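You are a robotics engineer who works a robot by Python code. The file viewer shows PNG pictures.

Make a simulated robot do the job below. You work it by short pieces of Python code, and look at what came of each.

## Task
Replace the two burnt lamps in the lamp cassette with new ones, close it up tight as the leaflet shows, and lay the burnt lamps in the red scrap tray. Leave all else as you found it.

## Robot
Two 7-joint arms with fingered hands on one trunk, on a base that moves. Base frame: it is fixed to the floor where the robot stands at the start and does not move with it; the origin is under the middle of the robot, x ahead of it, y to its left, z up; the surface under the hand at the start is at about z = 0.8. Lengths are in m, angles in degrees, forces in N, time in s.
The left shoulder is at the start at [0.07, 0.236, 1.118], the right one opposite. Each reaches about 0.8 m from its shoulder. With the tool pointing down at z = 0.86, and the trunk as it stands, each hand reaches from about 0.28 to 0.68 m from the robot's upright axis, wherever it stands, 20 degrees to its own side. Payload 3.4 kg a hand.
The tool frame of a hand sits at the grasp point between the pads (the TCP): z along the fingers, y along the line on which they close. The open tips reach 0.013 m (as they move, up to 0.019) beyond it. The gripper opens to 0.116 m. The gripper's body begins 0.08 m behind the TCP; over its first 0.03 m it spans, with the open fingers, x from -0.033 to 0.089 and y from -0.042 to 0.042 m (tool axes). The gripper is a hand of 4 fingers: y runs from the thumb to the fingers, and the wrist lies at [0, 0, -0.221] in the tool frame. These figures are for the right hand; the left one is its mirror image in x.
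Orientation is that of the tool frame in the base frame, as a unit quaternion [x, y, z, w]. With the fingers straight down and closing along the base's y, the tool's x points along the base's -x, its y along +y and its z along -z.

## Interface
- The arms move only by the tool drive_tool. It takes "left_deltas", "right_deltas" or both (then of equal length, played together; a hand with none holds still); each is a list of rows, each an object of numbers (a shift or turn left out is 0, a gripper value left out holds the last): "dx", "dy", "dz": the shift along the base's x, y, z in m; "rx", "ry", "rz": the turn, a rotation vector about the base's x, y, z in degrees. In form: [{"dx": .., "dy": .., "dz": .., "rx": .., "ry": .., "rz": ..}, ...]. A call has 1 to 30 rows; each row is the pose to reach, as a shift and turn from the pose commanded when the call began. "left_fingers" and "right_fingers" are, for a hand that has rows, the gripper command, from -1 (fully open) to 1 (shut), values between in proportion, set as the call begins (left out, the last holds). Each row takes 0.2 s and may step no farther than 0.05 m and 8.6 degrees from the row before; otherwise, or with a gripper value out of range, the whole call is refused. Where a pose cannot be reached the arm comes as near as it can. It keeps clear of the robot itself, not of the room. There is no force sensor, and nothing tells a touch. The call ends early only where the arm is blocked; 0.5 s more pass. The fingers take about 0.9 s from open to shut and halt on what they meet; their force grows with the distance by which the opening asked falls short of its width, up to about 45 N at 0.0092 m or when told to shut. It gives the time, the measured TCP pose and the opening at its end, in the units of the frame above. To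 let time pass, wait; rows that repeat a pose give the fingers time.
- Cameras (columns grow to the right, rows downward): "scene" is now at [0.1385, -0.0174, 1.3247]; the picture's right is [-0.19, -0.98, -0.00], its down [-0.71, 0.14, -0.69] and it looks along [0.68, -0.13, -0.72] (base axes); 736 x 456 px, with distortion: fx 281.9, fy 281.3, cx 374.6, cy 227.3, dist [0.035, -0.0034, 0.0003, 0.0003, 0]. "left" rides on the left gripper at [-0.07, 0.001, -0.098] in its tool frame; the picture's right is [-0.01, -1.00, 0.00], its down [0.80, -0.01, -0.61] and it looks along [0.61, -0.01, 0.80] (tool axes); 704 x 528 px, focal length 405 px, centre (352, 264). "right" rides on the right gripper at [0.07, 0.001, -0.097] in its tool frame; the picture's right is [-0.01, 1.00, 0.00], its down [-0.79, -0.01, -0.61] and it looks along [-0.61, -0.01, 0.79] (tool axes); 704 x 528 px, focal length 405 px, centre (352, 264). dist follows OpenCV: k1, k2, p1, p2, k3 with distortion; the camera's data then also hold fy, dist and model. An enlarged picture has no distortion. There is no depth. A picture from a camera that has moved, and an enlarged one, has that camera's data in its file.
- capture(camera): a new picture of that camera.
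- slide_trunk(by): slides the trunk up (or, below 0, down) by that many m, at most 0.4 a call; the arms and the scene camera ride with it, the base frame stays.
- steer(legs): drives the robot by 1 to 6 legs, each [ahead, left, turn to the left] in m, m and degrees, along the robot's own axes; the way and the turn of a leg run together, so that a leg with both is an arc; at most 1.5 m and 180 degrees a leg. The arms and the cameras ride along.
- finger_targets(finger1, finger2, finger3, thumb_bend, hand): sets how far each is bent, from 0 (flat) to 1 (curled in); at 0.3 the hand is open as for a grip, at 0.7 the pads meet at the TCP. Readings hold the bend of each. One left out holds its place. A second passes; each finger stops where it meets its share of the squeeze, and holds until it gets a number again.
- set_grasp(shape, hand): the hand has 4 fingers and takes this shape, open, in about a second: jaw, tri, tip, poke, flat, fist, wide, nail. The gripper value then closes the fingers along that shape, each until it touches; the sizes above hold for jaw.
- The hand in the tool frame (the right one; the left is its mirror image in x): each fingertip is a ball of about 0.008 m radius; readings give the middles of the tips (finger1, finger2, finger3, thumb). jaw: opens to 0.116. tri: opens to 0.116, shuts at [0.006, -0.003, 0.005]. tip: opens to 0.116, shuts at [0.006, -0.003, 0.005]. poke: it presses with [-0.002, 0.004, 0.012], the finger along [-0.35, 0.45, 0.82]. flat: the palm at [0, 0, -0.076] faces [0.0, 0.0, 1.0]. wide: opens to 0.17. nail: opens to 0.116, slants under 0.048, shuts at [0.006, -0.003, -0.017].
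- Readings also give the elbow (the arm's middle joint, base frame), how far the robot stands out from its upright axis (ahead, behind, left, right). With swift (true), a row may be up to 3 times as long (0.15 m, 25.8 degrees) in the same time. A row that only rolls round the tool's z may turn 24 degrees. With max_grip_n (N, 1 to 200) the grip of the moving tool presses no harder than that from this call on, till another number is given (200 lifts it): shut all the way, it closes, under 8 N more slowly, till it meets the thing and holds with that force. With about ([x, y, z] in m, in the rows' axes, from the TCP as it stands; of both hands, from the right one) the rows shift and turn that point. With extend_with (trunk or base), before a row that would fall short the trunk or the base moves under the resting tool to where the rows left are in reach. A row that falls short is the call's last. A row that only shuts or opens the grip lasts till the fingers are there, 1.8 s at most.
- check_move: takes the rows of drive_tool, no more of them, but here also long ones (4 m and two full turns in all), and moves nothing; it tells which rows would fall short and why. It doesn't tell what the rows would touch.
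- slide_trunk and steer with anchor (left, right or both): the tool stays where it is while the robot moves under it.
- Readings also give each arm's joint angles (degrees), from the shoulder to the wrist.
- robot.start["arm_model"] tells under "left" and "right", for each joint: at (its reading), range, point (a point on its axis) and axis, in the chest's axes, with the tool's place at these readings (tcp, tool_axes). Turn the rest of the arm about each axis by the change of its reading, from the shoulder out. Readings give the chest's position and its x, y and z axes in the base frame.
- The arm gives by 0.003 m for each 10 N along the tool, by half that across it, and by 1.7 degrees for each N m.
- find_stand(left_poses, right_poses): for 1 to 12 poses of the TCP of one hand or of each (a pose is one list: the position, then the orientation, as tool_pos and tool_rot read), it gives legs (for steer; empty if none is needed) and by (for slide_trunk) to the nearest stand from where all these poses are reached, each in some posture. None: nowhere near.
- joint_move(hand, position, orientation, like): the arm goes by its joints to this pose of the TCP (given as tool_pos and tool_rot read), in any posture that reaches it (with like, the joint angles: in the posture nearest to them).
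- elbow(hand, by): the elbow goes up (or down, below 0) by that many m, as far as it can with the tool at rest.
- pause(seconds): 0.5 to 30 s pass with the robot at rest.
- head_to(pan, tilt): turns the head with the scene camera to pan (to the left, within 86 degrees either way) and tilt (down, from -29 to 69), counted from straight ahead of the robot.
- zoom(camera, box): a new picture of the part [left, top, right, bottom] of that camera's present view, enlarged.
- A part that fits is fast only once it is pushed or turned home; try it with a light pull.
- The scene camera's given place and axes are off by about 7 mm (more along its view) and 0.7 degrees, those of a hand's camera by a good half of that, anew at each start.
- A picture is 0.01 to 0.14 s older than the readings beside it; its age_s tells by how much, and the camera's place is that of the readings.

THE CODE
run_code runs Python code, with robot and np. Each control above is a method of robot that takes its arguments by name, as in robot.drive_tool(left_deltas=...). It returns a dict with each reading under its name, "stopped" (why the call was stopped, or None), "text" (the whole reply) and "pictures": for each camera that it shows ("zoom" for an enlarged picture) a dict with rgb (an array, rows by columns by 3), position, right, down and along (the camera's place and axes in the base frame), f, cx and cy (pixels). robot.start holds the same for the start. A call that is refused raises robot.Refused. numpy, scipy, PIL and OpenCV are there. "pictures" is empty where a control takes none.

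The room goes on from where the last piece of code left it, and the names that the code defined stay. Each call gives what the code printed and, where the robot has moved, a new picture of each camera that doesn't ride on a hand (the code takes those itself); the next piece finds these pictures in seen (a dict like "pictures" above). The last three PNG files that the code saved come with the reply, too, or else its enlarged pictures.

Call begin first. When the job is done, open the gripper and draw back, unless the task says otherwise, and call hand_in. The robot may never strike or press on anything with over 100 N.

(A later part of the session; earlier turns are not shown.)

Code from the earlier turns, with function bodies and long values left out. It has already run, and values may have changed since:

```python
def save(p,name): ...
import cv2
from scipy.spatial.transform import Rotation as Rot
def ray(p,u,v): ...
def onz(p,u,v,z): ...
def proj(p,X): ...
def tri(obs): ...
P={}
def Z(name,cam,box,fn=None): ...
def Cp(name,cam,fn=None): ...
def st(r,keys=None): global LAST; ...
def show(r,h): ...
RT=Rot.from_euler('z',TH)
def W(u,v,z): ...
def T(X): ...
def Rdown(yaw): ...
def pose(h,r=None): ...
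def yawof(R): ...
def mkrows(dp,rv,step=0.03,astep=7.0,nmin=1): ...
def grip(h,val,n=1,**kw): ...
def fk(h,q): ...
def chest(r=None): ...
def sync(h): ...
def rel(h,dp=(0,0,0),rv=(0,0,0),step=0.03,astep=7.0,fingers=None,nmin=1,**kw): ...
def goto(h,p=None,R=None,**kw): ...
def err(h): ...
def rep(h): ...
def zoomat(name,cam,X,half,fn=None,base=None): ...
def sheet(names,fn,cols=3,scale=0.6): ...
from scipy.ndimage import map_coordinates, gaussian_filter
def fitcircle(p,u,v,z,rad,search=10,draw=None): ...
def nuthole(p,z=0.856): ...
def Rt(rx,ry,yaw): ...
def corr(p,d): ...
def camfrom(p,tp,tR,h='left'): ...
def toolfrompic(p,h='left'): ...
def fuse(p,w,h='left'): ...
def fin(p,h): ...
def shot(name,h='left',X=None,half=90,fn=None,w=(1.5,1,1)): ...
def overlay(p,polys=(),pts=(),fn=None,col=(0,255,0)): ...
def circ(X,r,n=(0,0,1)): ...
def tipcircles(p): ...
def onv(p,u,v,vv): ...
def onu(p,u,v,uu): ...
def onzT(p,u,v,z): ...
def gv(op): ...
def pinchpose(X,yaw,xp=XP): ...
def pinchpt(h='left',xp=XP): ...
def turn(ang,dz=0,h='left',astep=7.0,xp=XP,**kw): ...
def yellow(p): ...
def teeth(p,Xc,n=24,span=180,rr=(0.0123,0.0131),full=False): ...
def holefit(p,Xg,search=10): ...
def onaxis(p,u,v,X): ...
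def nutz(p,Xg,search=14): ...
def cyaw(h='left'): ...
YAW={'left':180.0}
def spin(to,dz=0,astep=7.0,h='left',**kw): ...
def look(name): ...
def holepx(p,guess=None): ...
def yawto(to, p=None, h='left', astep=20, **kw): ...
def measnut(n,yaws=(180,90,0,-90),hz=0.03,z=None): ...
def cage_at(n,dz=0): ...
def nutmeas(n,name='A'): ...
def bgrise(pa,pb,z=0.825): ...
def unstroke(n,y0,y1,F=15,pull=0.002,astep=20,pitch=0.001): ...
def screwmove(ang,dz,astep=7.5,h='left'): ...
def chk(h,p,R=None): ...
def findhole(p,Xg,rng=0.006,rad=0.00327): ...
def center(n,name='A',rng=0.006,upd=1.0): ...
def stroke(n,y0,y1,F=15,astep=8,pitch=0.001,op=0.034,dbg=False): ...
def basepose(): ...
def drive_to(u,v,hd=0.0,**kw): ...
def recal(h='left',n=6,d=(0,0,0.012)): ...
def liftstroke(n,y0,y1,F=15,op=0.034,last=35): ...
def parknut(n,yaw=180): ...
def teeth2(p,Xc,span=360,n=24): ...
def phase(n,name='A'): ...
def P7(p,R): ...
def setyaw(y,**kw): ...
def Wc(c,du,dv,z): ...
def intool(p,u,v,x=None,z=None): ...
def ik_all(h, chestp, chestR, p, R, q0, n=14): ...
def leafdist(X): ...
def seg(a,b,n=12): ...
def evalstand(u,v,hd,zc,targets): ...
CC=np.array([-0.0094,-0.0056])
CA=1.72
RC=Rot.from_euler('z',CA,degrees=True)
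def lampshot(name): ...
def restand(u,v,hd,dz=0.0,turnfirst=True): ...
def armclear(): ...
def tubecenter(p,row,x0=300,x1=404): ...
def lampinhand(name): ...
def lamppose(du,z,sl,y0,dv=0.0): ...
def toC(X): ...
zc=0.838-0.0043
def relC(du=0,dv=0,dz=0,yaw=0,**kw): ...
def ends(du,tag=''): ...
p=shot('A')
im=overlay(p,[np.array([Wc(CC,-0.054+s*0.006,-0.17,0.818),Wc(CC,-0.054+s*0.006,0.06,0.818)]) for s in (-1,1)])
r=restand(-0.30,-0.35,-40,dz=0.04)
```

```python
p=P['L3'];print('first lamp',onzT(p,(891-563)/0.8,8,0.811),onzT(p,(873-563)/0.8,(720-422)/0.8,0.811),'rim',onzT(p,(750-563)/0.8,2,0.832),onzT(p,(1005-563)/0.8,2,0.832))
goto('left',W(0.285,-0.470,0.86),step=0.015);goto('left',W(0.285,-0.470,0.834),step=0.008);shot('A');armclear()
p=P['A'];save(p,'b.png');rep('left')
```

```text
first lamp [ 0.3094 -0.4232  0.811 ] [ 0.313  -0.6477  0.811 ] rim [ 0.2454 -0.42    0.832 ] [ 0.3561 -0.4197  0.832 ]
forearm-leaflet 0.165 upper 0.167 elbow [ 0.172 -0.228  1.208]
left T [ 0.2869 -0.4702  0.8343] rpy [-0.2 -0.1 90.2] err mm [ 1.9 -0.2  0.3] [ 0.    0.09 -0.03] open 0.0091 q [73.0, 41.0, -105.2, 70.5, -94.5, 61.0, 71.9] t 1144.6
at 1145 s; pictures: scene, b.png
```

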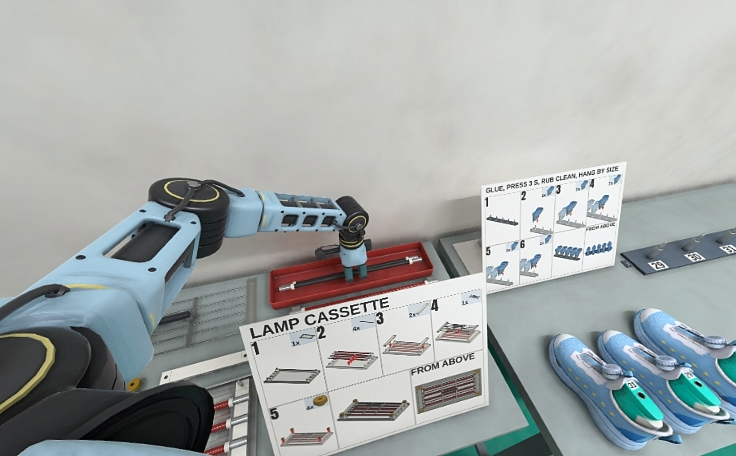

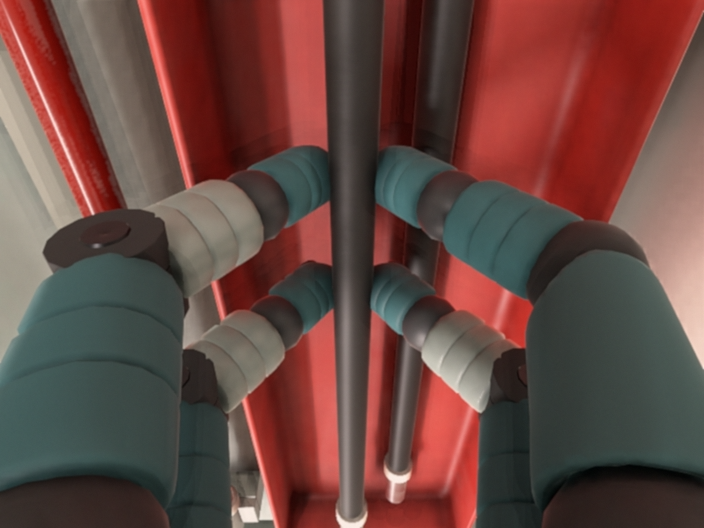

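```python
goto('left',W(0.2845,-0.470,0.823),step=0.004);goto('left',W(0.288,-0.470,0.8178),step=0.002);shot('A');rep('left')
grip('left',gv(0.018));shot('B');rel('left',(0,0,0.004));rel('left',(0,0,0.07),step=0.012);shot('C')
Z('trayS','scene',[255,215,455,325],'b.png')
goto('left',W(0.214,-0.4918,0.87),Rt(0,-10,89.85),step=0.02,fingers=gv(0.017));armclear()
Rb=Rt(0,-10,89.85);print(RT.inv().apply(Rb.apply([0,0,-0.221])))
goto('left',W(0.2142,-0.4918,0.8205)-Rb.apply([0,0,0.0043+0.018]),step=0.008);armclear();rep('left')
p=shot('D');im=overlay(p,[np.array([W(0.2143+s*0.006,-0.654,0.8205),W(0.215+s*0.006,-0.43,0.8205)]) for s in (-1,1)])
sheet(['A','B','C',im],'a.png',cols=2,scale=0.8)
```

```text
left T [ 0.2894 -0.4699  0.8182] rpy [-0.3 -0.2 90.2] err mm [1.4 0.1 0.4] [ 0.08  0.   -0.03] open 0.009 q [70.9, 39.2, -105.1, 66.7, -94.2, 59.3, 70.1] t 1147.0
forearm-leaflet 0.106 upper 0.185 elbow [ 0.178 -0.22   1.23 ]
[-0.0384 -0.      0.2176]
forearm-leaflet 0.099 upper 0.173 elbow [ 0.175 -0.227  1.216]
left T [ 0.2113 -0.4926  0.8431] rpy [-10.2  -0.1  89.8] err mm [ 0.9 -0.8  0.6] [ 0.06 -0.18 -0.02] open 0.0173 q [76.9, 41.4, -111.8, 93.7, -114.7, 62.4, 102.2] t 1153.7
at 1154 s; pictures: scene, b.png, a.png
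```

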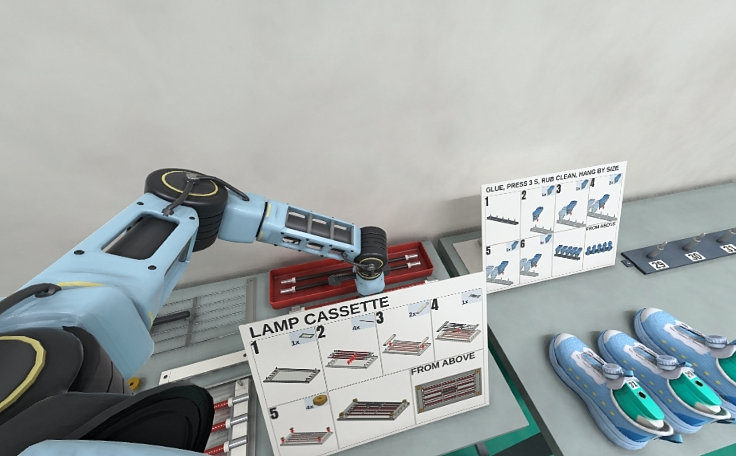

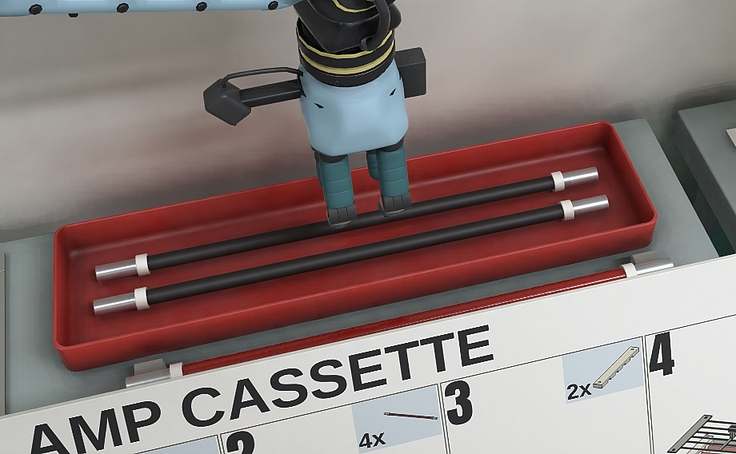

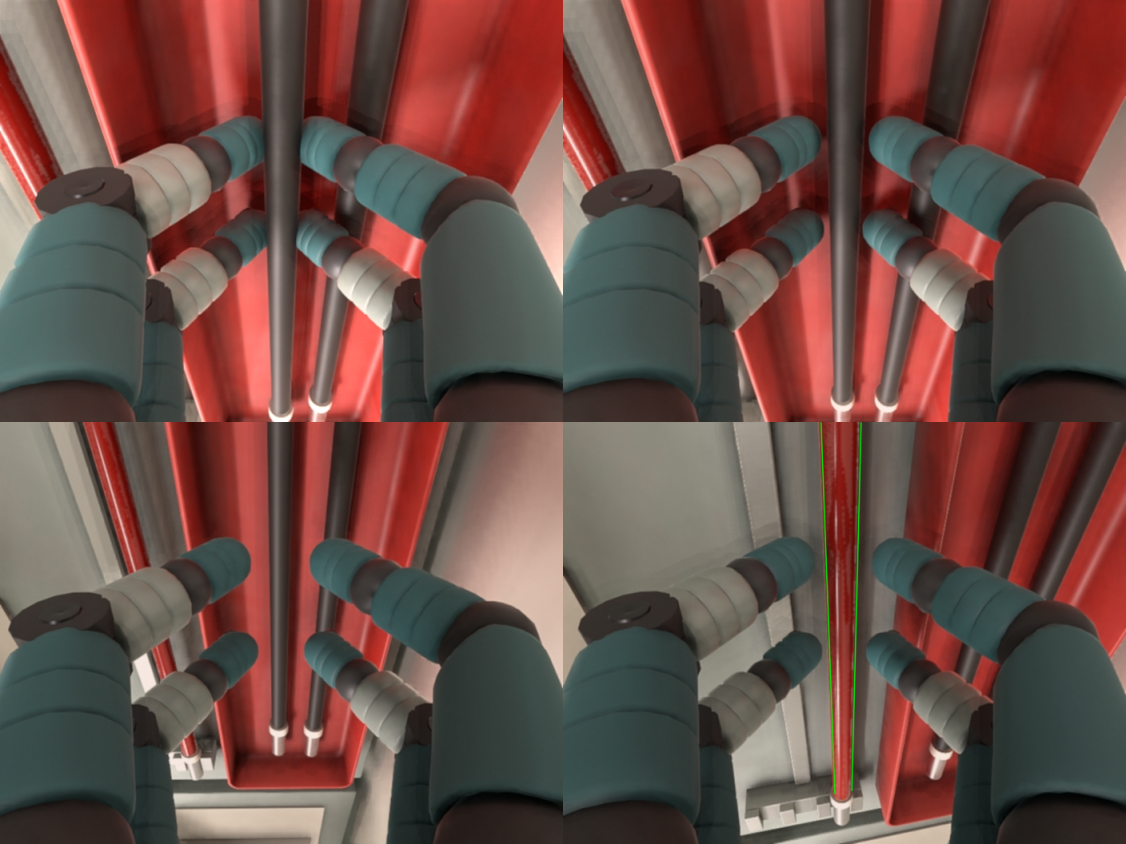

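```python
goto('left',W(0.2138,-0.4918,0.8200)-Rb.apply([0,0,0.0043]),step=0.004);rep('left');armclear();lampshot('N0')
r=grip('left',1,max_grip_n=8);print(r['left_fingertips'],r['left_opening']);lampshot('N1')
rel('left',RT.apply([-0.001,0,0.01]),nmin=4);rel('left',RT.apply([-0.002,0,0.04]),step=0.01);lampshot('N2');rep('left')
sheet(['N0','N1','N2','N0z','N1z','N2z'],'a.png',scale=0.65)
```

```text
left T [ 0.215  -0.4932  0.8261] rpy [-10.2  -0.1  89.8] err mm [ 2.  -1.4  1.9] [ 0.06 -0.18 -0.02] open 0.0173 q [75.9, 39.6, -113.6, 90.5, -114.8, 59.6, 102.2] t 1155.1
forearm-leaflet 0.101 upper 0.167 elbow [ 0.173 -0.235  1.21 ]
[[-0.0187, 0.0111, 0.0037], [0.0183, 0.0115, 0.0043], [0.0187, -0.011, 0.0041], [-0.0175, -0.0115, 0.0035]] 0.0091
left T [ 0.2101 -0.4926  0.8737] rpy [-10.2  -0.1  89.8] err mm [-0.  -0.8 -0.5] [ 0.06 -0.18 -0.02] open 0.009 q [80.8, 43.7, -111.4, 98.4, -112.8, 65.5, 102.6] t 1159.8
at 1160 s; pictures: scene, a.png
```

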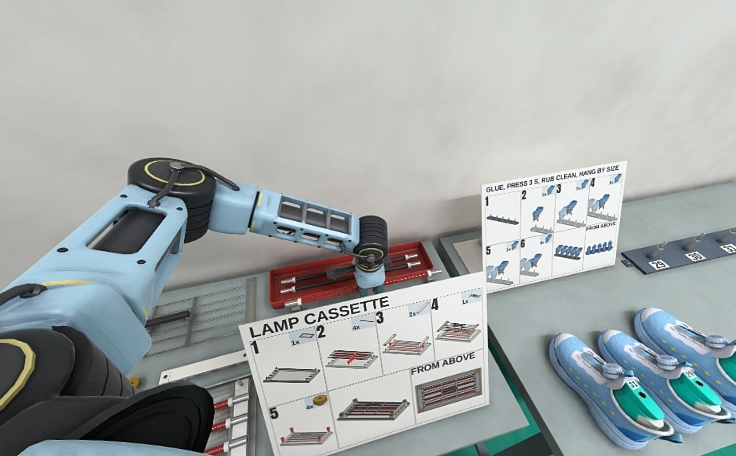

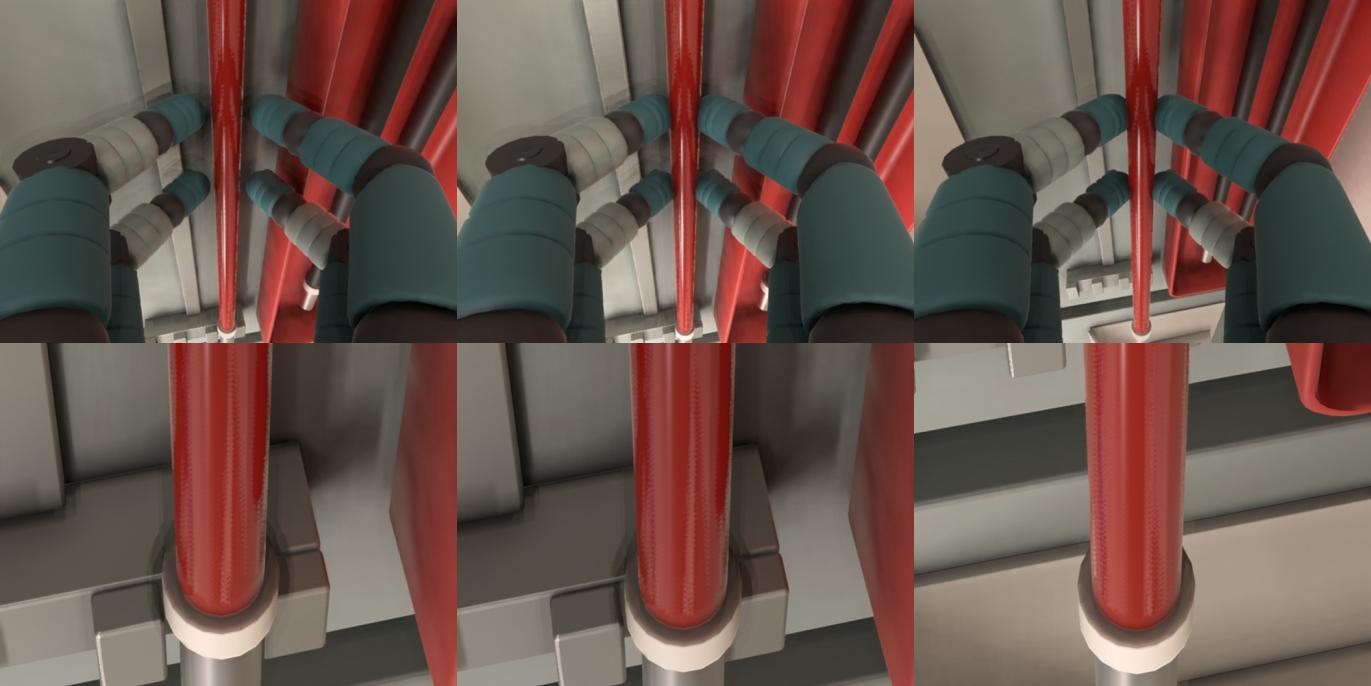

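```python
goto('left',W(0.205,-0.47,0.91),Rdown(90),step=0.02,astep=4);YAW['left']=90.;goto('left',W(0.21,-0.10,0.91),step=0.025);armclear()
r=restand(-0.315,-0.13,0,dz=-0.04,turnfirst=False)
st(robot.head_to(pan=8,tilt=58))
goto('left',W(0.21,-0.005,0.91),step=0.02);goto('left',Wc(CC,-0.054,0,0.90),Rdown(90+CA),step=0.025);YAW['left']=90+CA
recal(n=6,d=(0,0,-0.012));goto('left',Wc(CC,-0.054,0,0.87),Rdown(90+CA),step=0.015);rep('left');lampshot('N4')
sl,y0=lampinhand('N4')
goto('left',*lamppose(-0.054,0.838,sl-np.radians(0.4),y0+0.0003),step=0.008);rep('left');lampshot('N5');ends(-0.036)
save(P['eL'],'b.png');save(P['eR'],'c.png');sheet(['N5','N5z'],'a.png',cols=2,scale=0.9)
```

```text
forearm-leaflet 0.223 upper 0.271 elbow [-0.016  0.049  1.281]
base (array([-0.3105, -0.1231]), -0.8000000000000007) None [0.3175, -0.2594, 1.239]
left T [ 0.2118 -0.1057  0.9107] rpy [ 0.   0.2 89.5] err mm [ 1.8 -5.7  0.7] [-0.16  0.01 -0.54] open 0.0077 q [84.7, 11.1, -102.1, 69.0, -90.3, 75.6, 58.7] t 1177.0
recal [ 1.8 -6.3  0.6] [-0.19 -0.11 -0.73] [1.  0.7 0.6]
left T [-0.0636 -0.006   0.8702] rpy [-0.1  0.1 91.8] err mm [-0.2  1.2  0.2] [-0.09 -0.08  0.1 ] open 0.0083 q [81.5, 43.6, -117.5, 139.9, -120.4, 74.2, 104.6] t 1188.5
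N4 (np.int64(324), np.int64(382)) (np.int64(283), np.int64(394)) [-0.055  -0.001   0.0043] [0.1676 0.0007 0.0043] yaw 0.4232313900384551 y0 -0.0005694059582809212
left T [-0.0631 -0.0061  0.839 ] rpy [ 0.1  0.1 91.8] err mm [0.5 1.1 1. ] [-0.08  0.09  0.08] open 0.0084 q [78.2, 41.8, -120.8, 135.5, -125.4, 70.9, 104.7] t 1189.9
at 1190 s; pictures: scene, b.png, c.png, a.png
```

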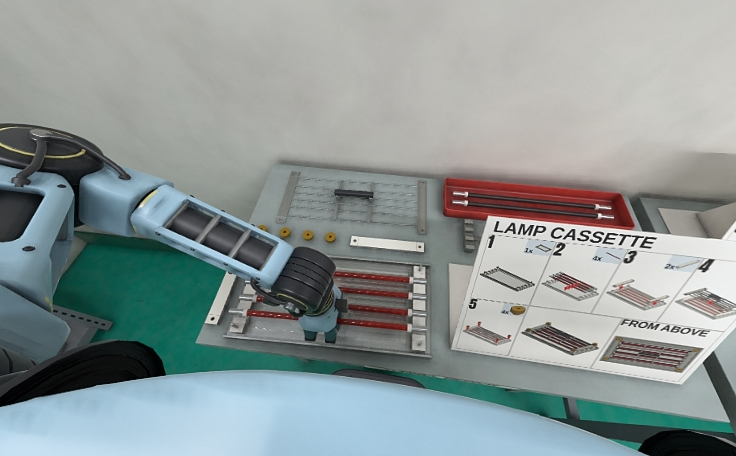

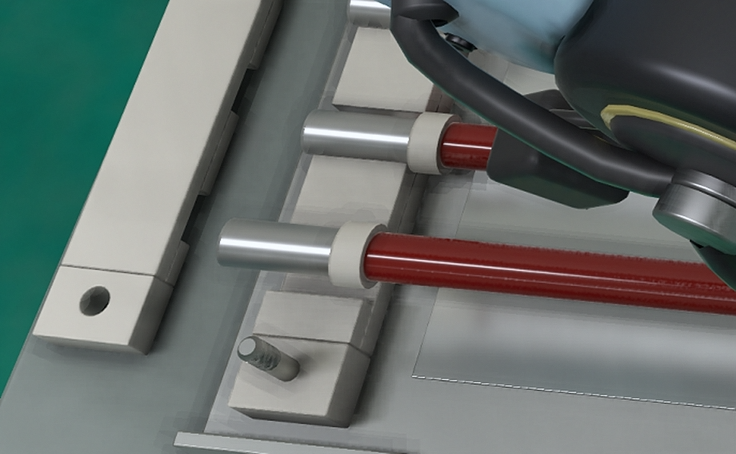

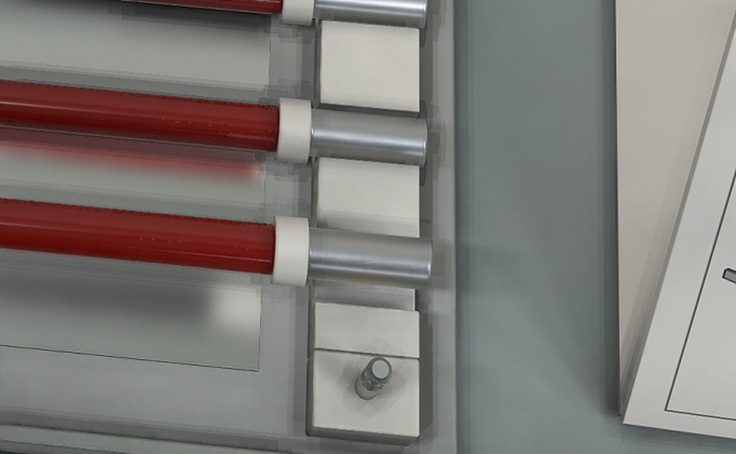

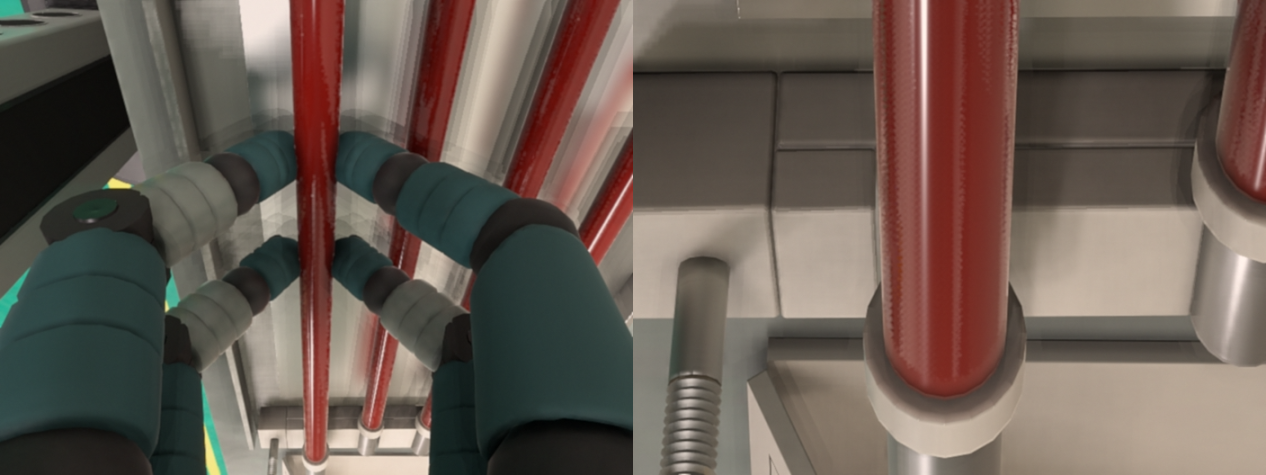

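```python
eR,eL=P['eR'],P['eL']
for p,held,n2,blk in [(eR,(308,252),(310,132),[(315,302)]),(eL,(330,255),(408,141),[(363,302)])]:
    h=toC(onz(p,*held,zc+0.006));b=toC(onz(p,*n2,0.824));print('held',h,'nb',b,'diff',h-b,'block',[toC(onz(p,*q,0.818)) for q in blk])
```

```text
held [-0.0461 -0.1643  0.8397] nb [-0.0124 -0.1656  0.824 ] diff [-0.0337  0.0013  0.0157] block [array([-0.053 , -0.1686,  0.818 ])]
held [-0.0476  0.1803  0.8397] nb [-0.0125  0.1775  0.824 ] diff [-0.0351  0.0029  0.0157] block [array([-0.0536,  0.1782,  0.818 ])]
at 1190 s; pictures: none, as the robot has not moved
```

```python
relC(-0.0007,-0.0026,-0.008,-0.15,nmin=3);ends(-0.036,'1')
relC(dz=-0.009,nmin=5);rep('left');ends(-0.036,'2');lampshot('N6')
sheet(['eL1','eR1','eL2','eR2','N6','N6z'],'a.png',cols=2,scale=0.85)
```

```text
left T [-0.0647 -0.0102  0.8216] rpy [ 0.   0.  91.8] err mm [-0.4 -0.3  0.6] [0.   0.   0.23] open 0.0087 q [75.7, 40.1, -121.5, 132.8, -127.8, 69.9, 105.4] t 1192.5
at 1192 s; pictures: scene, a.png
```

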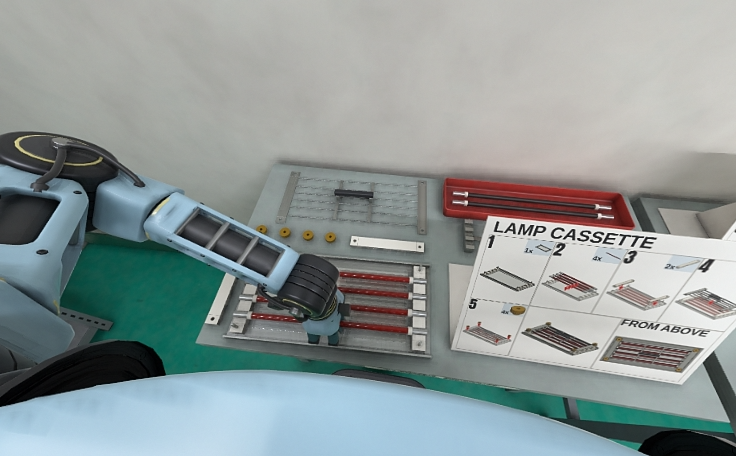

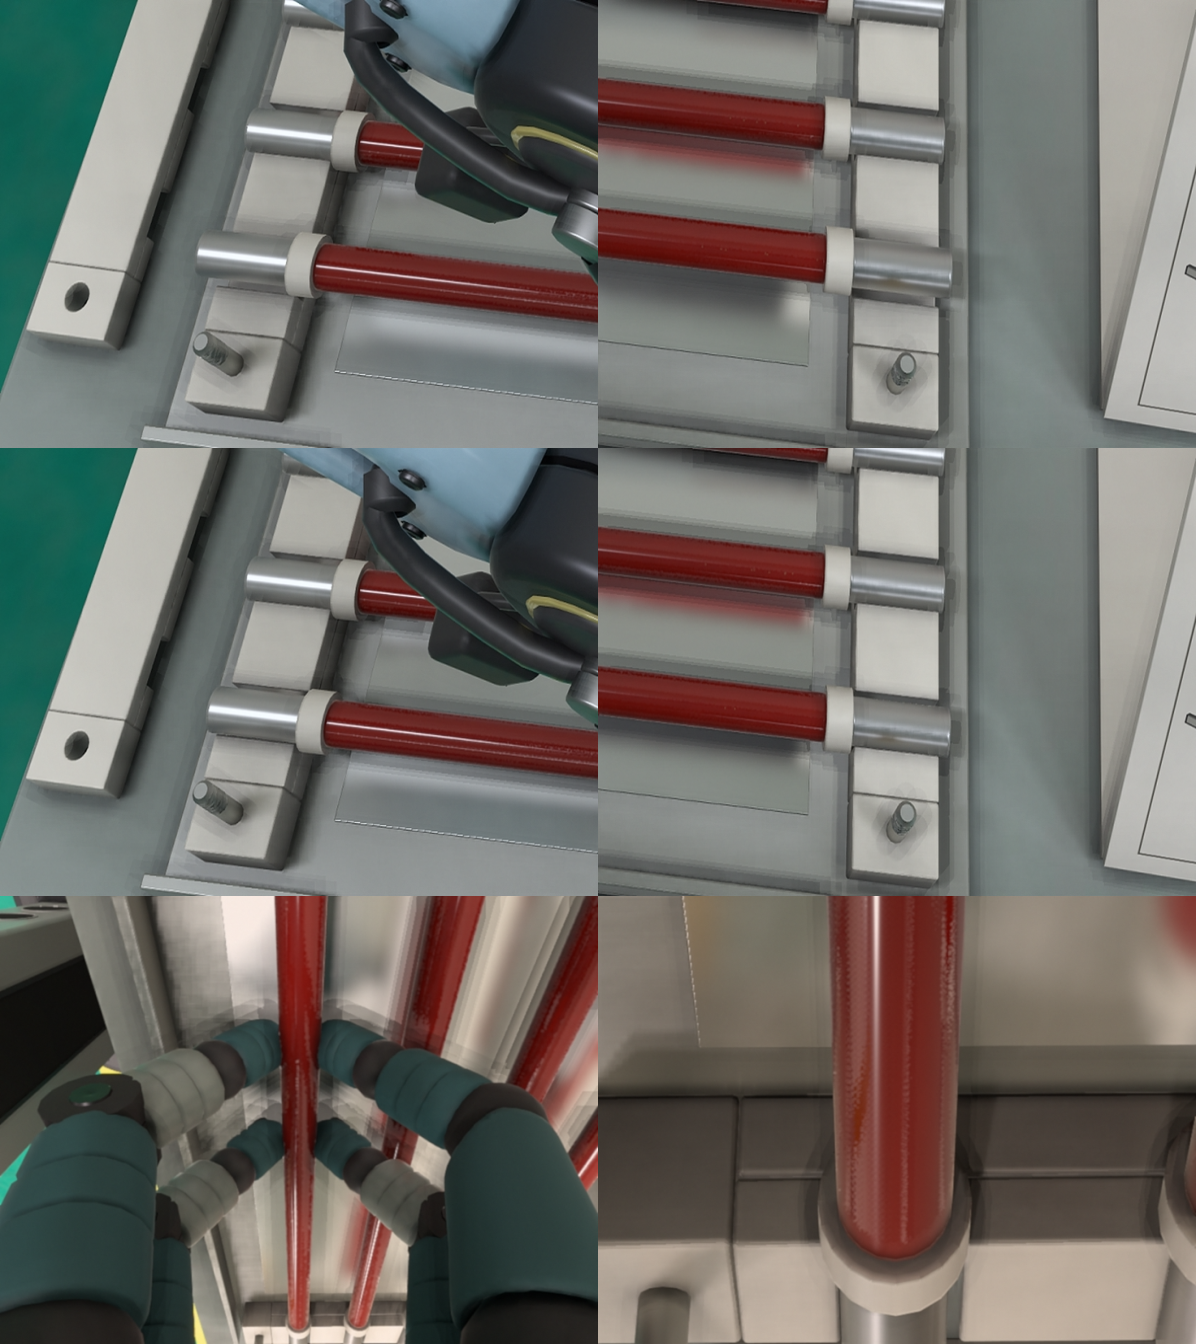

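```python
relC(0,0.0012,0,nmin=2);relC(dz=-0.001);grip('left',gv(0.018));rel('left',(0,0,0.05),step=0.008)
goto('left',Wc(CC,0,-0.12,0.885),Rdown(90+CA),step=0.025,fingers=-1);YAW['left']=90+CA
shot('okR',X=Wc(CC,0,-0.185,0.82),half=230,fn='a.png')
goto('left',Wc(CC,0.0,0.185,0.90),step=0.03);goto('left',Wc(CC,0.0,0.215,0.875),step=0.03);rep('left')
shot('okL',X=Wc(CC,0,0.185,0.82),half=300,fn='b.png')
```

```text
left T [-0.0155  0.2116  0.877 ] rpy [ 0.   0.2 91.8] err mm [0.3 2.3 2. ] [-0.16  0.01  0.1 ] open 0.115 q [85.1, 94.6, -116.4, 133.9, -112.4, 67.6, 46.2] t 1203.0
at 1203 s; pictures: scene, a.png, b.png
```

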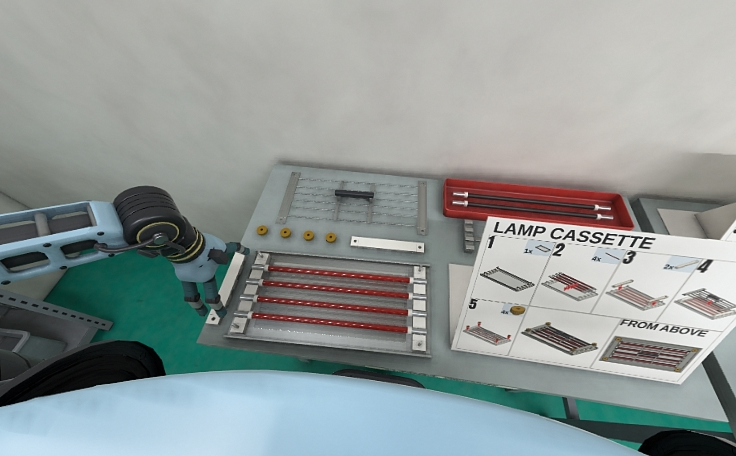

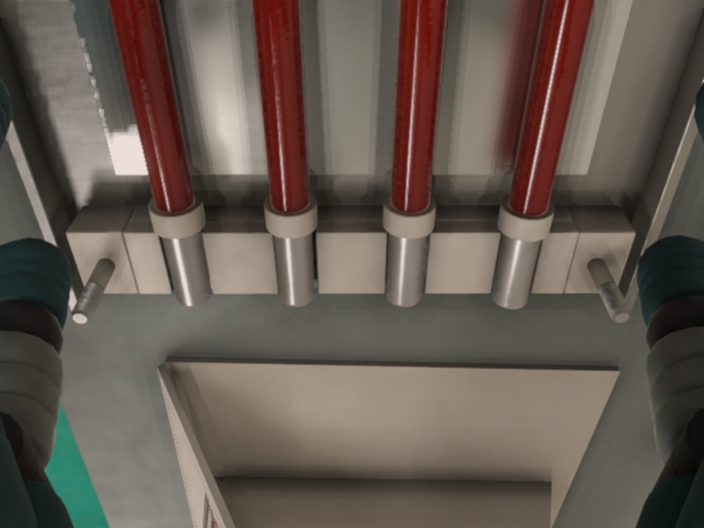

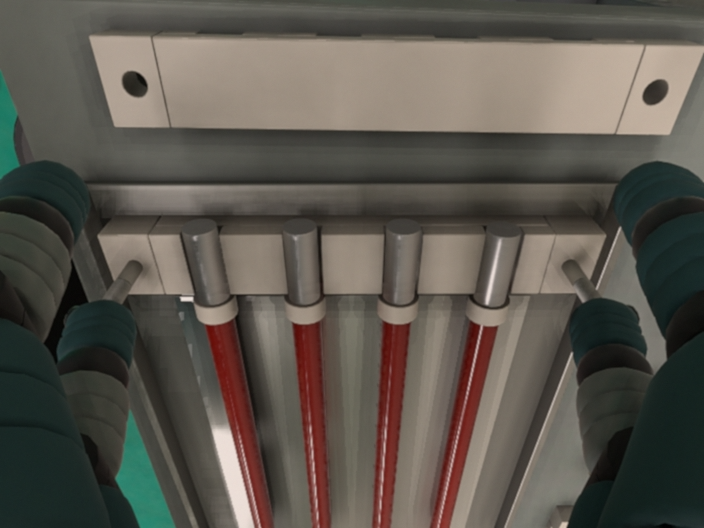

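```python
p=P['okL'];hF=onzT(p,134.5,84,0.8122);hB=onzT(p,655.5,92,0.8122);print(hF,hB,np.linalg.norm(hF-hB))
p=P['okR'];print('right studs',onzT(p,80,319,0.844),onzT(p,620,317,0.844))
goto('left',W(0.0,0.21,0.89));setyaw(180+CA);recal(n=6)
goto('left',W(0.065,0.181,0.875),Rdown(180+CA));shot('stBL',X=W(0.065,0.181,0.84),half=70)
goto('left',W(0.077,0.24,0.86));shot('hBL',X=W(*hB),half=70)
goto('left',W(-0.05,0.236,0.87));shot('hFL',X=W(*hF),half=70)
goto('left',W(-0.05,0.2,0.885));shot('stFL',X=W(-0.095,0.177,0.84),half=70);rep('left')
sheet(['stBL','hBL','hFL','stFL'],'a.png',cols=2,scale=1.0)
```

```text
[-0.0825  0.2368  0.8122] [0.0765 0.2391 0.8122] 0.15903818891296354
right studs [-0.0844 -0.1943  0.844 ] [ 0.0753 -0.1891  0.844 ]
recal [ 0.4  0.6 -0. ] [ 0.1  -0.05  0.24] [0.7 0.6 0.7]
left T [-0.0508  0.1993  0.8839] rpy [  -0.2   -0.1 -178.5] err mm [-0.8 -0.7 -1.1] [ 0.24  0.1  -0.24] open 0.115 q [71.9, 99.9, -105.0, 142.5, -115.5, 68.3, 139.4] t 1216.0
at 1216 s; pictures: scene, a.png
```

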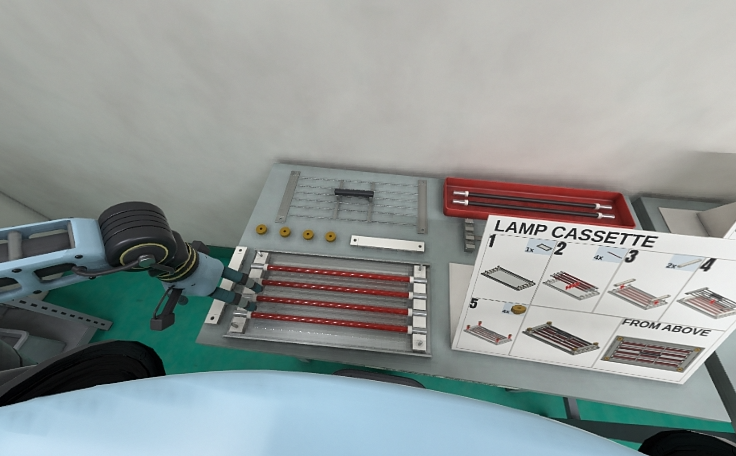

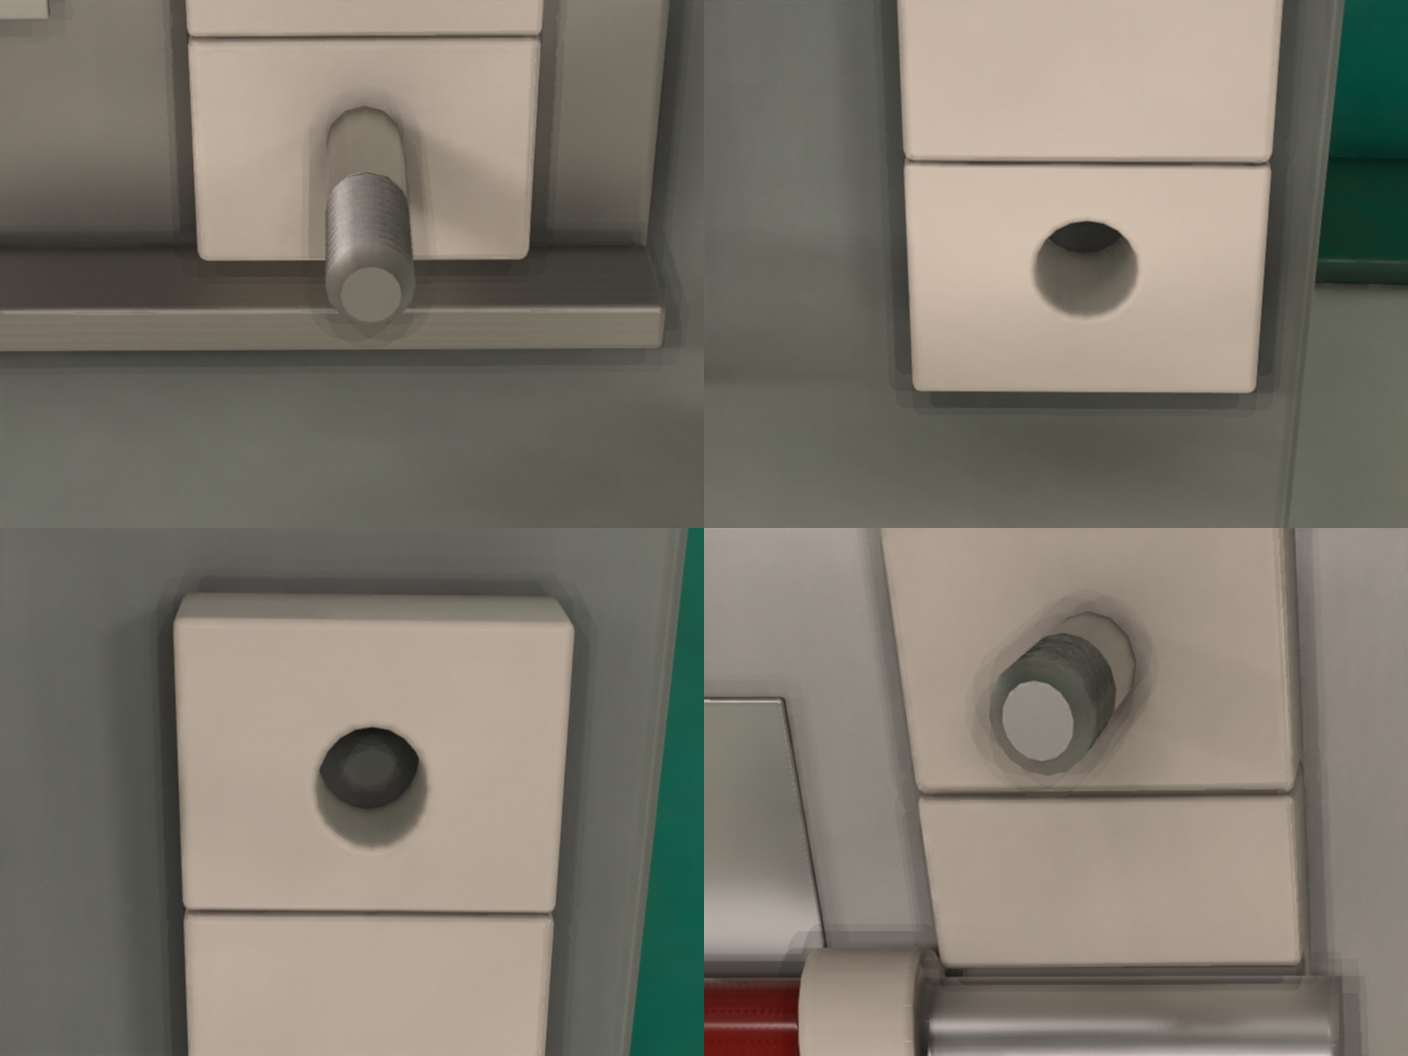

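```python
sB=onzT(P['stBL'],371,295,0.844);sF=onzT(P['stFL'],1038-704,720-528,0.844)
print('stud tips',sB,sF,'bases',onzT(P['stBL'],365,141,0.818),onzT(P['stFL'],1092-704,660-528,0.818))
hB=onzT(P['hBL'],1086-704,269,0.8122);hF=onzT(P['hFL'],371,788-528,0.8122);print('holes',hB,hF,np.linalg.norm(hB-hF),np.linalg.norm(sB-sF))
ang=np.degrees(np.arctan2(*(hB-hF)[[1,0]]));c=(hB+hF)/2;print(ang,c,np.degrees(np.arctan2(*(sB-sF)[[1,0]])))
g=c+0.018*np.array([np.cos(np.radians(ang)),np.sin(np.radians(ang)),0])
goto('left',W(g[0],g[1]+0.0005,0.86),Rdown(180+ang),fingers=gv(0.033));YAW['left']=180+ang
goto('left',W(g[0],g[1]+0.0005,0.825),step=0.01);goto('left',W(g[0],g[1]+0.0005,0.8135),step=0.003);rep('left');shot('A')
goto('left',W(g[0],g[1],0.8132));r=grip('left',1,max_grip_n=12);print(r['left_fingertips'],r['left_opening']);shot('B')
rel('left',(0,0,0.008),nmin=3);shot('C');rel('left',(0,0,0.05),step=0.01);shot('D');rep('left');print(LAST['left_fingertips'])
sheet(['A','B','D','lb2'],'a.png',cols=2,scale=0.9)
```

```text
stud tips [0.0653 0.1822 0.844 ] [-0.0947  0.1766  0.844 ] bases [0.0655 0.1821 0.818 ] [-0.0947  0.1762  0.818 ]
holes [0.0769 0.2411 0.8122] [-0.0826  0.2379  0.8122] 0.15950881414252166 0.16009935378418416
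1.1568696980721729 [-0.0029  0.2395  0.8122] 2.010371543844773
left T [0.0157 0.2412 0.8133] rpy [   0.    0. -179.] err mm [ 0.6  0.8 -0.2] [ 0.   -0.   -0.13] open 0.033 q [67.0, 85.8, -105.5, 118.6, -112.5, 57.8, 131.4] t 1219.9
[[-0.0187, 0.0185, 0.0034], [0.0189, 0.0193, 0.0036], [0.0189, -0.0177, 0.004], [-0.0192, -0.0178, 0.0041]] 0.0224
left T [0.0146 0.2402 0.8702] rpy [   0.     0.1 -179. ] err mm [-0.5  0.3 -1. ] [-0.01 -0.11 -0.13] open 0.0221 q [70.7, 92.2, -99.6, 125.8, -107.4, 66.3, 128.9] t 1224.5
[[-0.0187, 0.0185, 0.0034], [0.0189, 0.0193, 0.0036], [0.0189, -0.0177, 0.004], [-0.0192, -0.0178, 0.0041]]
at 1224 s; pictures: scene, a.png
```

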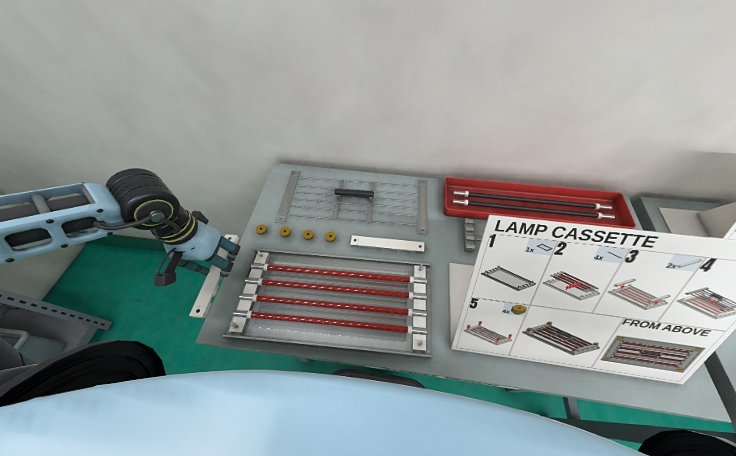

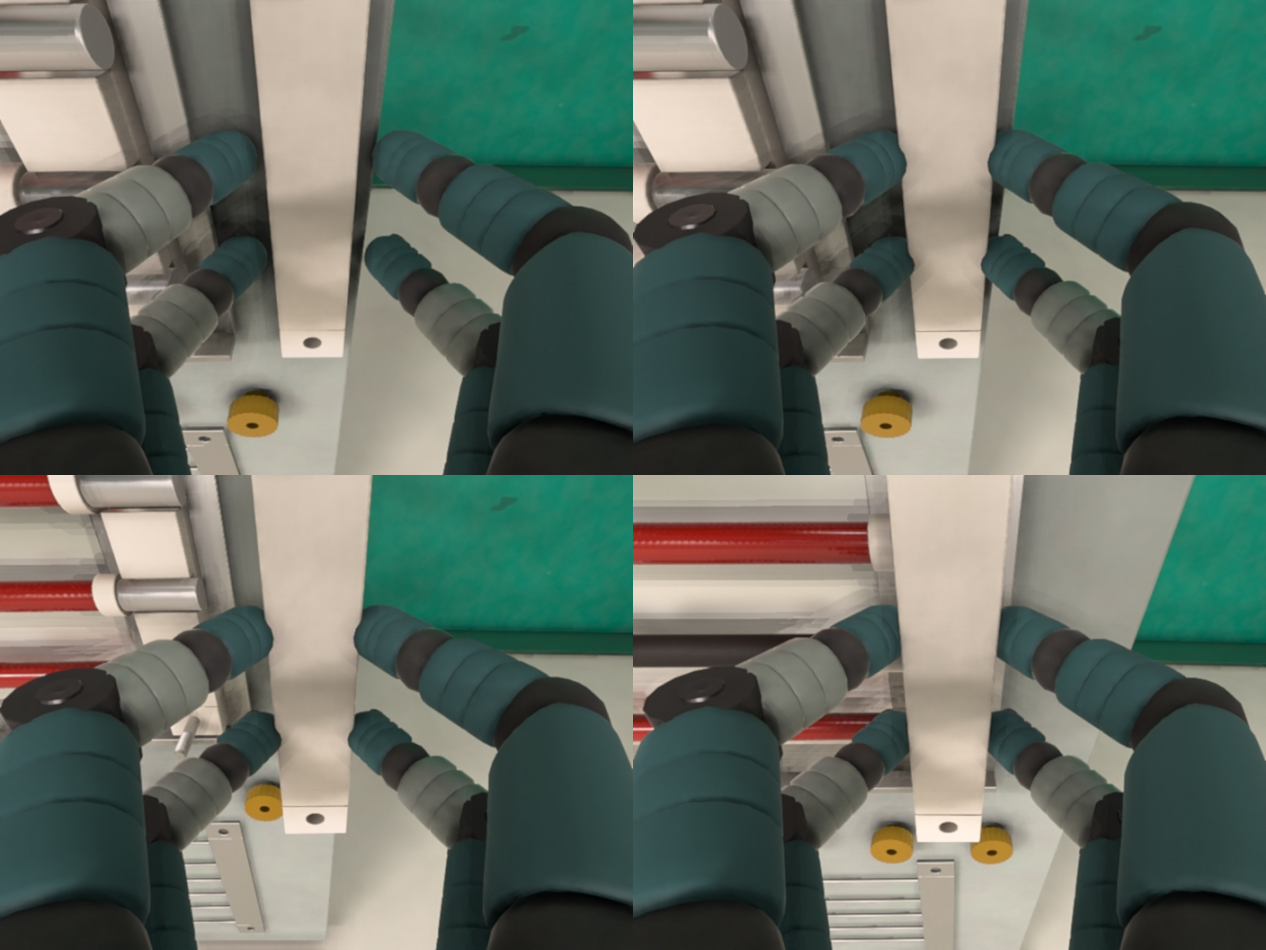

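```python
def edges(p,row,x0=200,x1=500):
    g=cv2.GaussianBlur(np.asarray(p['rgb']).astype(np.float32),(0,0),0.8)[row-2:row+3].mean(0)
    d=np.linalg.norm(g[2:]-g[:-2],axis=1);xs=np.arange(1,len(g)-1)
    out=[]
    for a,b in [(x0,325),(375,x1)]:
        m=(xs>=a)&(xs<=b);j=np.argmax(d*m);out.append(xs[j]+0.5*(d[j-1]-d[j+1])/(d[j-1]-2*d[j]+d[j+1]))
    return out
def barinhand(name,guess,zt):
    p=shot(name);a,b=edges(p,8,265,435);n=(intool(p,a,8,z=zt)+intool(p,b,8,z=zt))/2;w=intool(p,a,8,z=zt)-intool(p,b,8,z=zt)
    z=Z(name+'z','left',[guess[0]-60,guess[1]-45,guess[0]+60,guess[1]+45]);fin(z,'left')
    g=cv2.cvtColor(np.asarray(z['rgb']).astype(np.uint8),cv2.COLOR_RGB2GRAY).astype(float);g=gaussian_filter(g,1.5)
    sub=g[215:315,270:435];thr=np.percentile(sub,90)*0.82;m=(sub<thr).astype(np.uint8)
    k,lab,stt,cen=cv2.connectedComponentsWithStats(m);j=1+np.argmax(stt[1:,4]);u=270+stt[j,0]+stt[j,2]/2-0.5;v=215+stt[j,1]+stt[j,3]/2-0.5
    h=intool(z,u,v,z=zt);sl=(h[1]-n[1])/(h[0]-n[0]);print('edges',a,b,'width',w[1],'near',n,'hole px',u,v,stt[j,2:4],'hole',h,'yaw',np.degrees(sl));return h,sl
h,sl=barinhand('bh',(350,382),0.001)
def barpose(stud,yaw,h,sl,z):
    R=Rdown(yaw)*Rot.from_euler('z',-np.arctan(sl));p=W(stud[0],stud[1],0)-R.apply([h[0],h[1],0]);p[2]=z;return p,R
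cL=np.array([-0.0148,0.1794]);sBL=T(Wc(cL,0.08,0,0));sFL=T(Wc(cL,-0.08,0,0))
goto('left',*barpose(sBL,180+CA,h,sl,0.872),step=0.015);goto('left',*barpose(sBL,180+CA,h,sl,0.8595),step=0.005);rep('left');YAW['left']=180+CA
S=Cp('S','scene');zoomat('vF','scene',W(*sFL[:2],0.845),30,base=S);zoomat('vB','scene',W(*sBL[:2],0.845),30,base=S);shot('A')
sheet(['vF','vB','A','bhz'],'a.png',cols=2,scale=1.0)
```

```text
edges 279.752908796072 412.84268505871296 width 0.02564778958749343 near [-0.055   0.0003  0.001 ] hole px 354.5 264.0 [124  77] hole [ 0.0606 -0.0001  0.001 ] yaw -0.2001127605392414
left T [0.0053 0.1799 0.8599] rpy [   0.3   -0.3 -178.7] err mm [ 0.8 -0.2  0.4] [-0.33  0.25 -0.27] open 0.0221 q [67.6, 84.7, -99.7, 130.6, -113.3, 67.6, 142.9] t 1227.1
at 1227 s; pictures: scene, a.png
```

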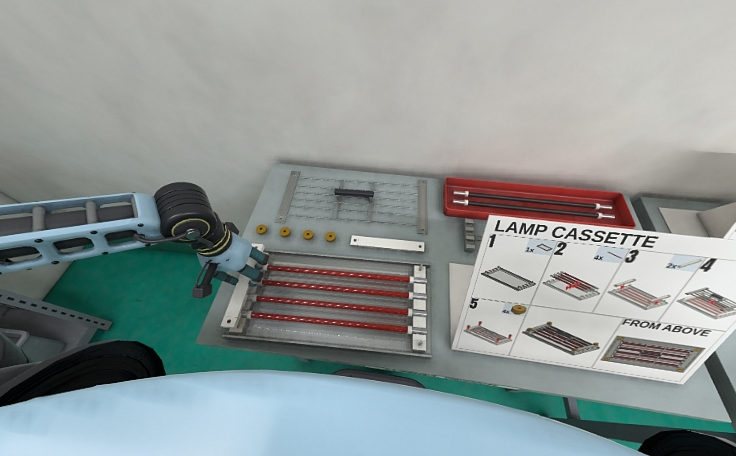

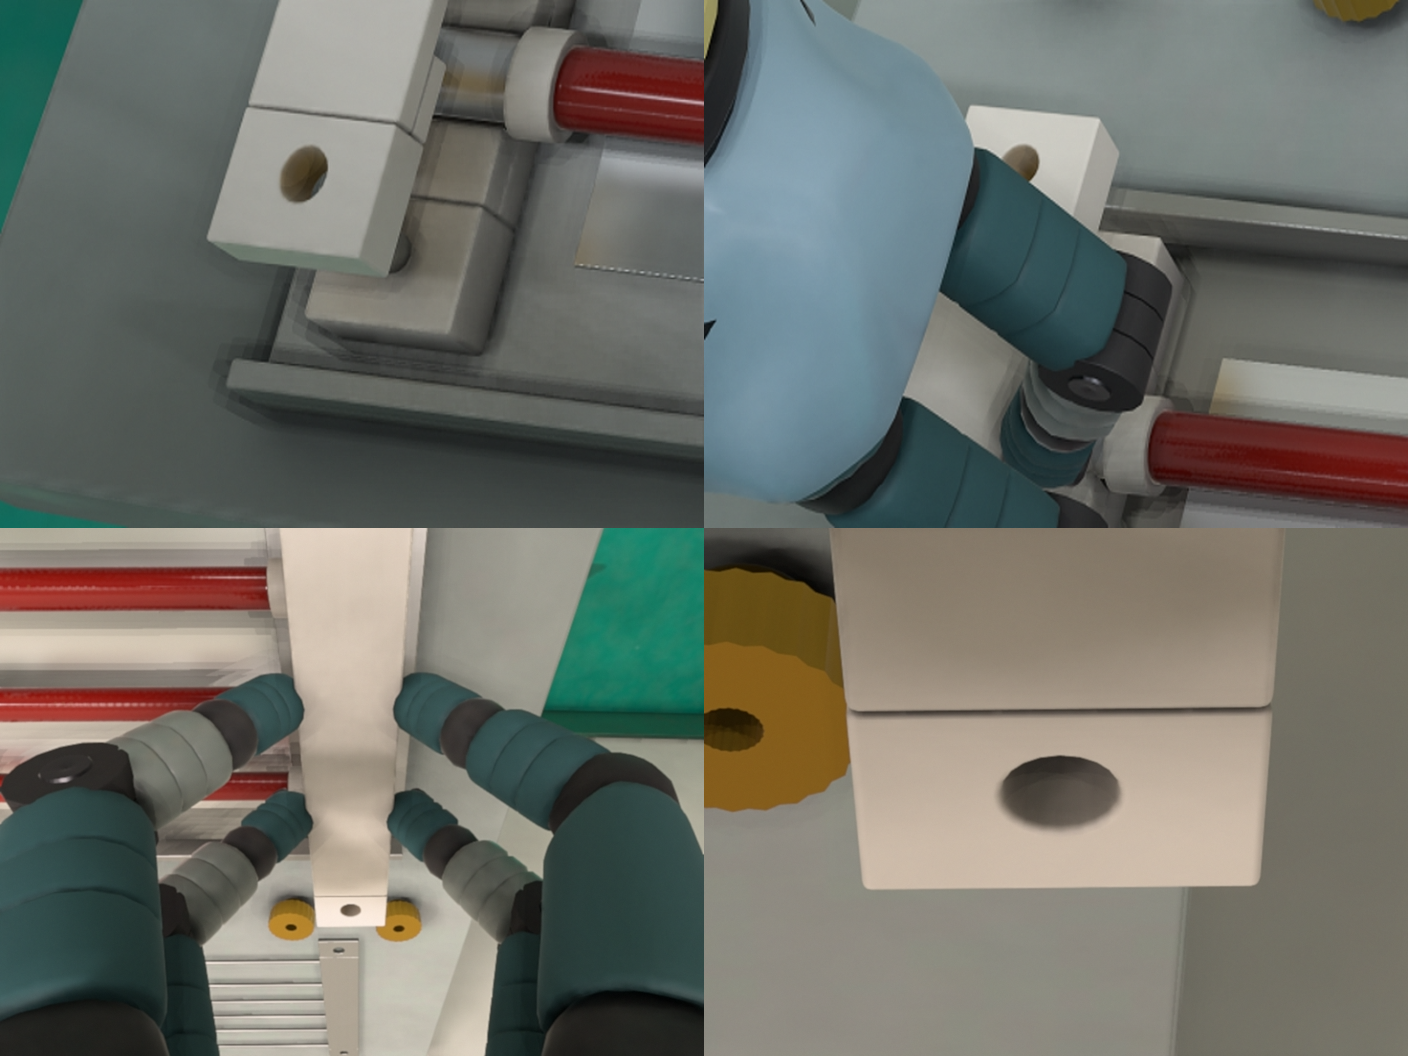

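```python
def us(p,u,v): 
    Hh,Ww=p['rgb'].shape[:2];return (u+0.5)*Ww/704-0.5,(v+0.5)*Hh/528-0.5
p=P['vF']
for zt in (0.8575,0.8585):
    print(zt,[ (toC(onz(p,*us(p,*a),zt))-toC(onz(p,*us(p,*b),0.818)))[:2]*1000 for a,b in [((357,261),(449,339)),((207,239),(304,319)),((392,123),(483,203))]])
print(toC(onz(p,*us(p,304,174),0.858)),toC(onz(p,*us(p,390,250),0.818)))
```

```text
0.8575 [array([1.9399, 0.1888]), array([ 2.1232, -0.3109]), array([1.3007, 0.4161])]
0.8585 [array([ 1.7619, -0.3087]), array([ 1.9444, -0.854 ]), array([ 1.09  , -0.0827])]
[-0.0708  0.1908  0.858 ] [-0.0719  0.1926  0.818 ]
at 1227 s; pictures: none, as the robot has not moved
```

```python
relC(-0.0014,0.0002,0,nmin=2)
relC(dz=-0.005,nmin=5);rep('left');barinhand('b1',(350,382),0.001);zoomat('v1','scene',W(*sFL[:2],0.84),30,base=S)
relC(dz=-0.004,nmin=4);rep('left');barinhand('b2',(350,382),0.001);zoomat('v2','scene',W(*sFL[:2],0.84),30,base=S)
sheet(['v1','v2','b1z','b2z'],'a.png',cols=2,scale=0.8)
```

```text
left T [0.0023 0.1813 0.8546] rpy [   0.3   -0.3 -178.7] err mm [-0.8  1.   0.1] [-0.33  0.25 -0.27] open 0.0222 q [66.9, 84.6, -100.1, 130.5, -114.2, 66.8, 143.1] t 1229.2
edges 281.20018100738525 427.27974036335945 width 0.02815432997551586 near [-0.055  -0.0012  0.001 ] hole px 351.5 266.5 [124  78] hole [0.0609 0.0001 0.001 ] yaw 0.6506980016850189
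left T [0.0032 0.1809 0.8498] rpy [   0.3   -0.3 -178.7] err mm [ 0.   0.6 -0.7] [-0.33  0.25 -0.27] open 0.0224 q [66.5, 84.2, -100.4, 130.0, -114.7, 66.3, 143.4] t 1230.7
edges 281.262268692255 430.8282947540283 width 0.02882704867037776 near [-0.055  -0.0016  0.001 ] hole px 351.5 265.5 [124  78] hole [0.0608 0.0001 0.001 ] yaw 0.823497198296287
at 1231 s; pictures: scene, a.png
```

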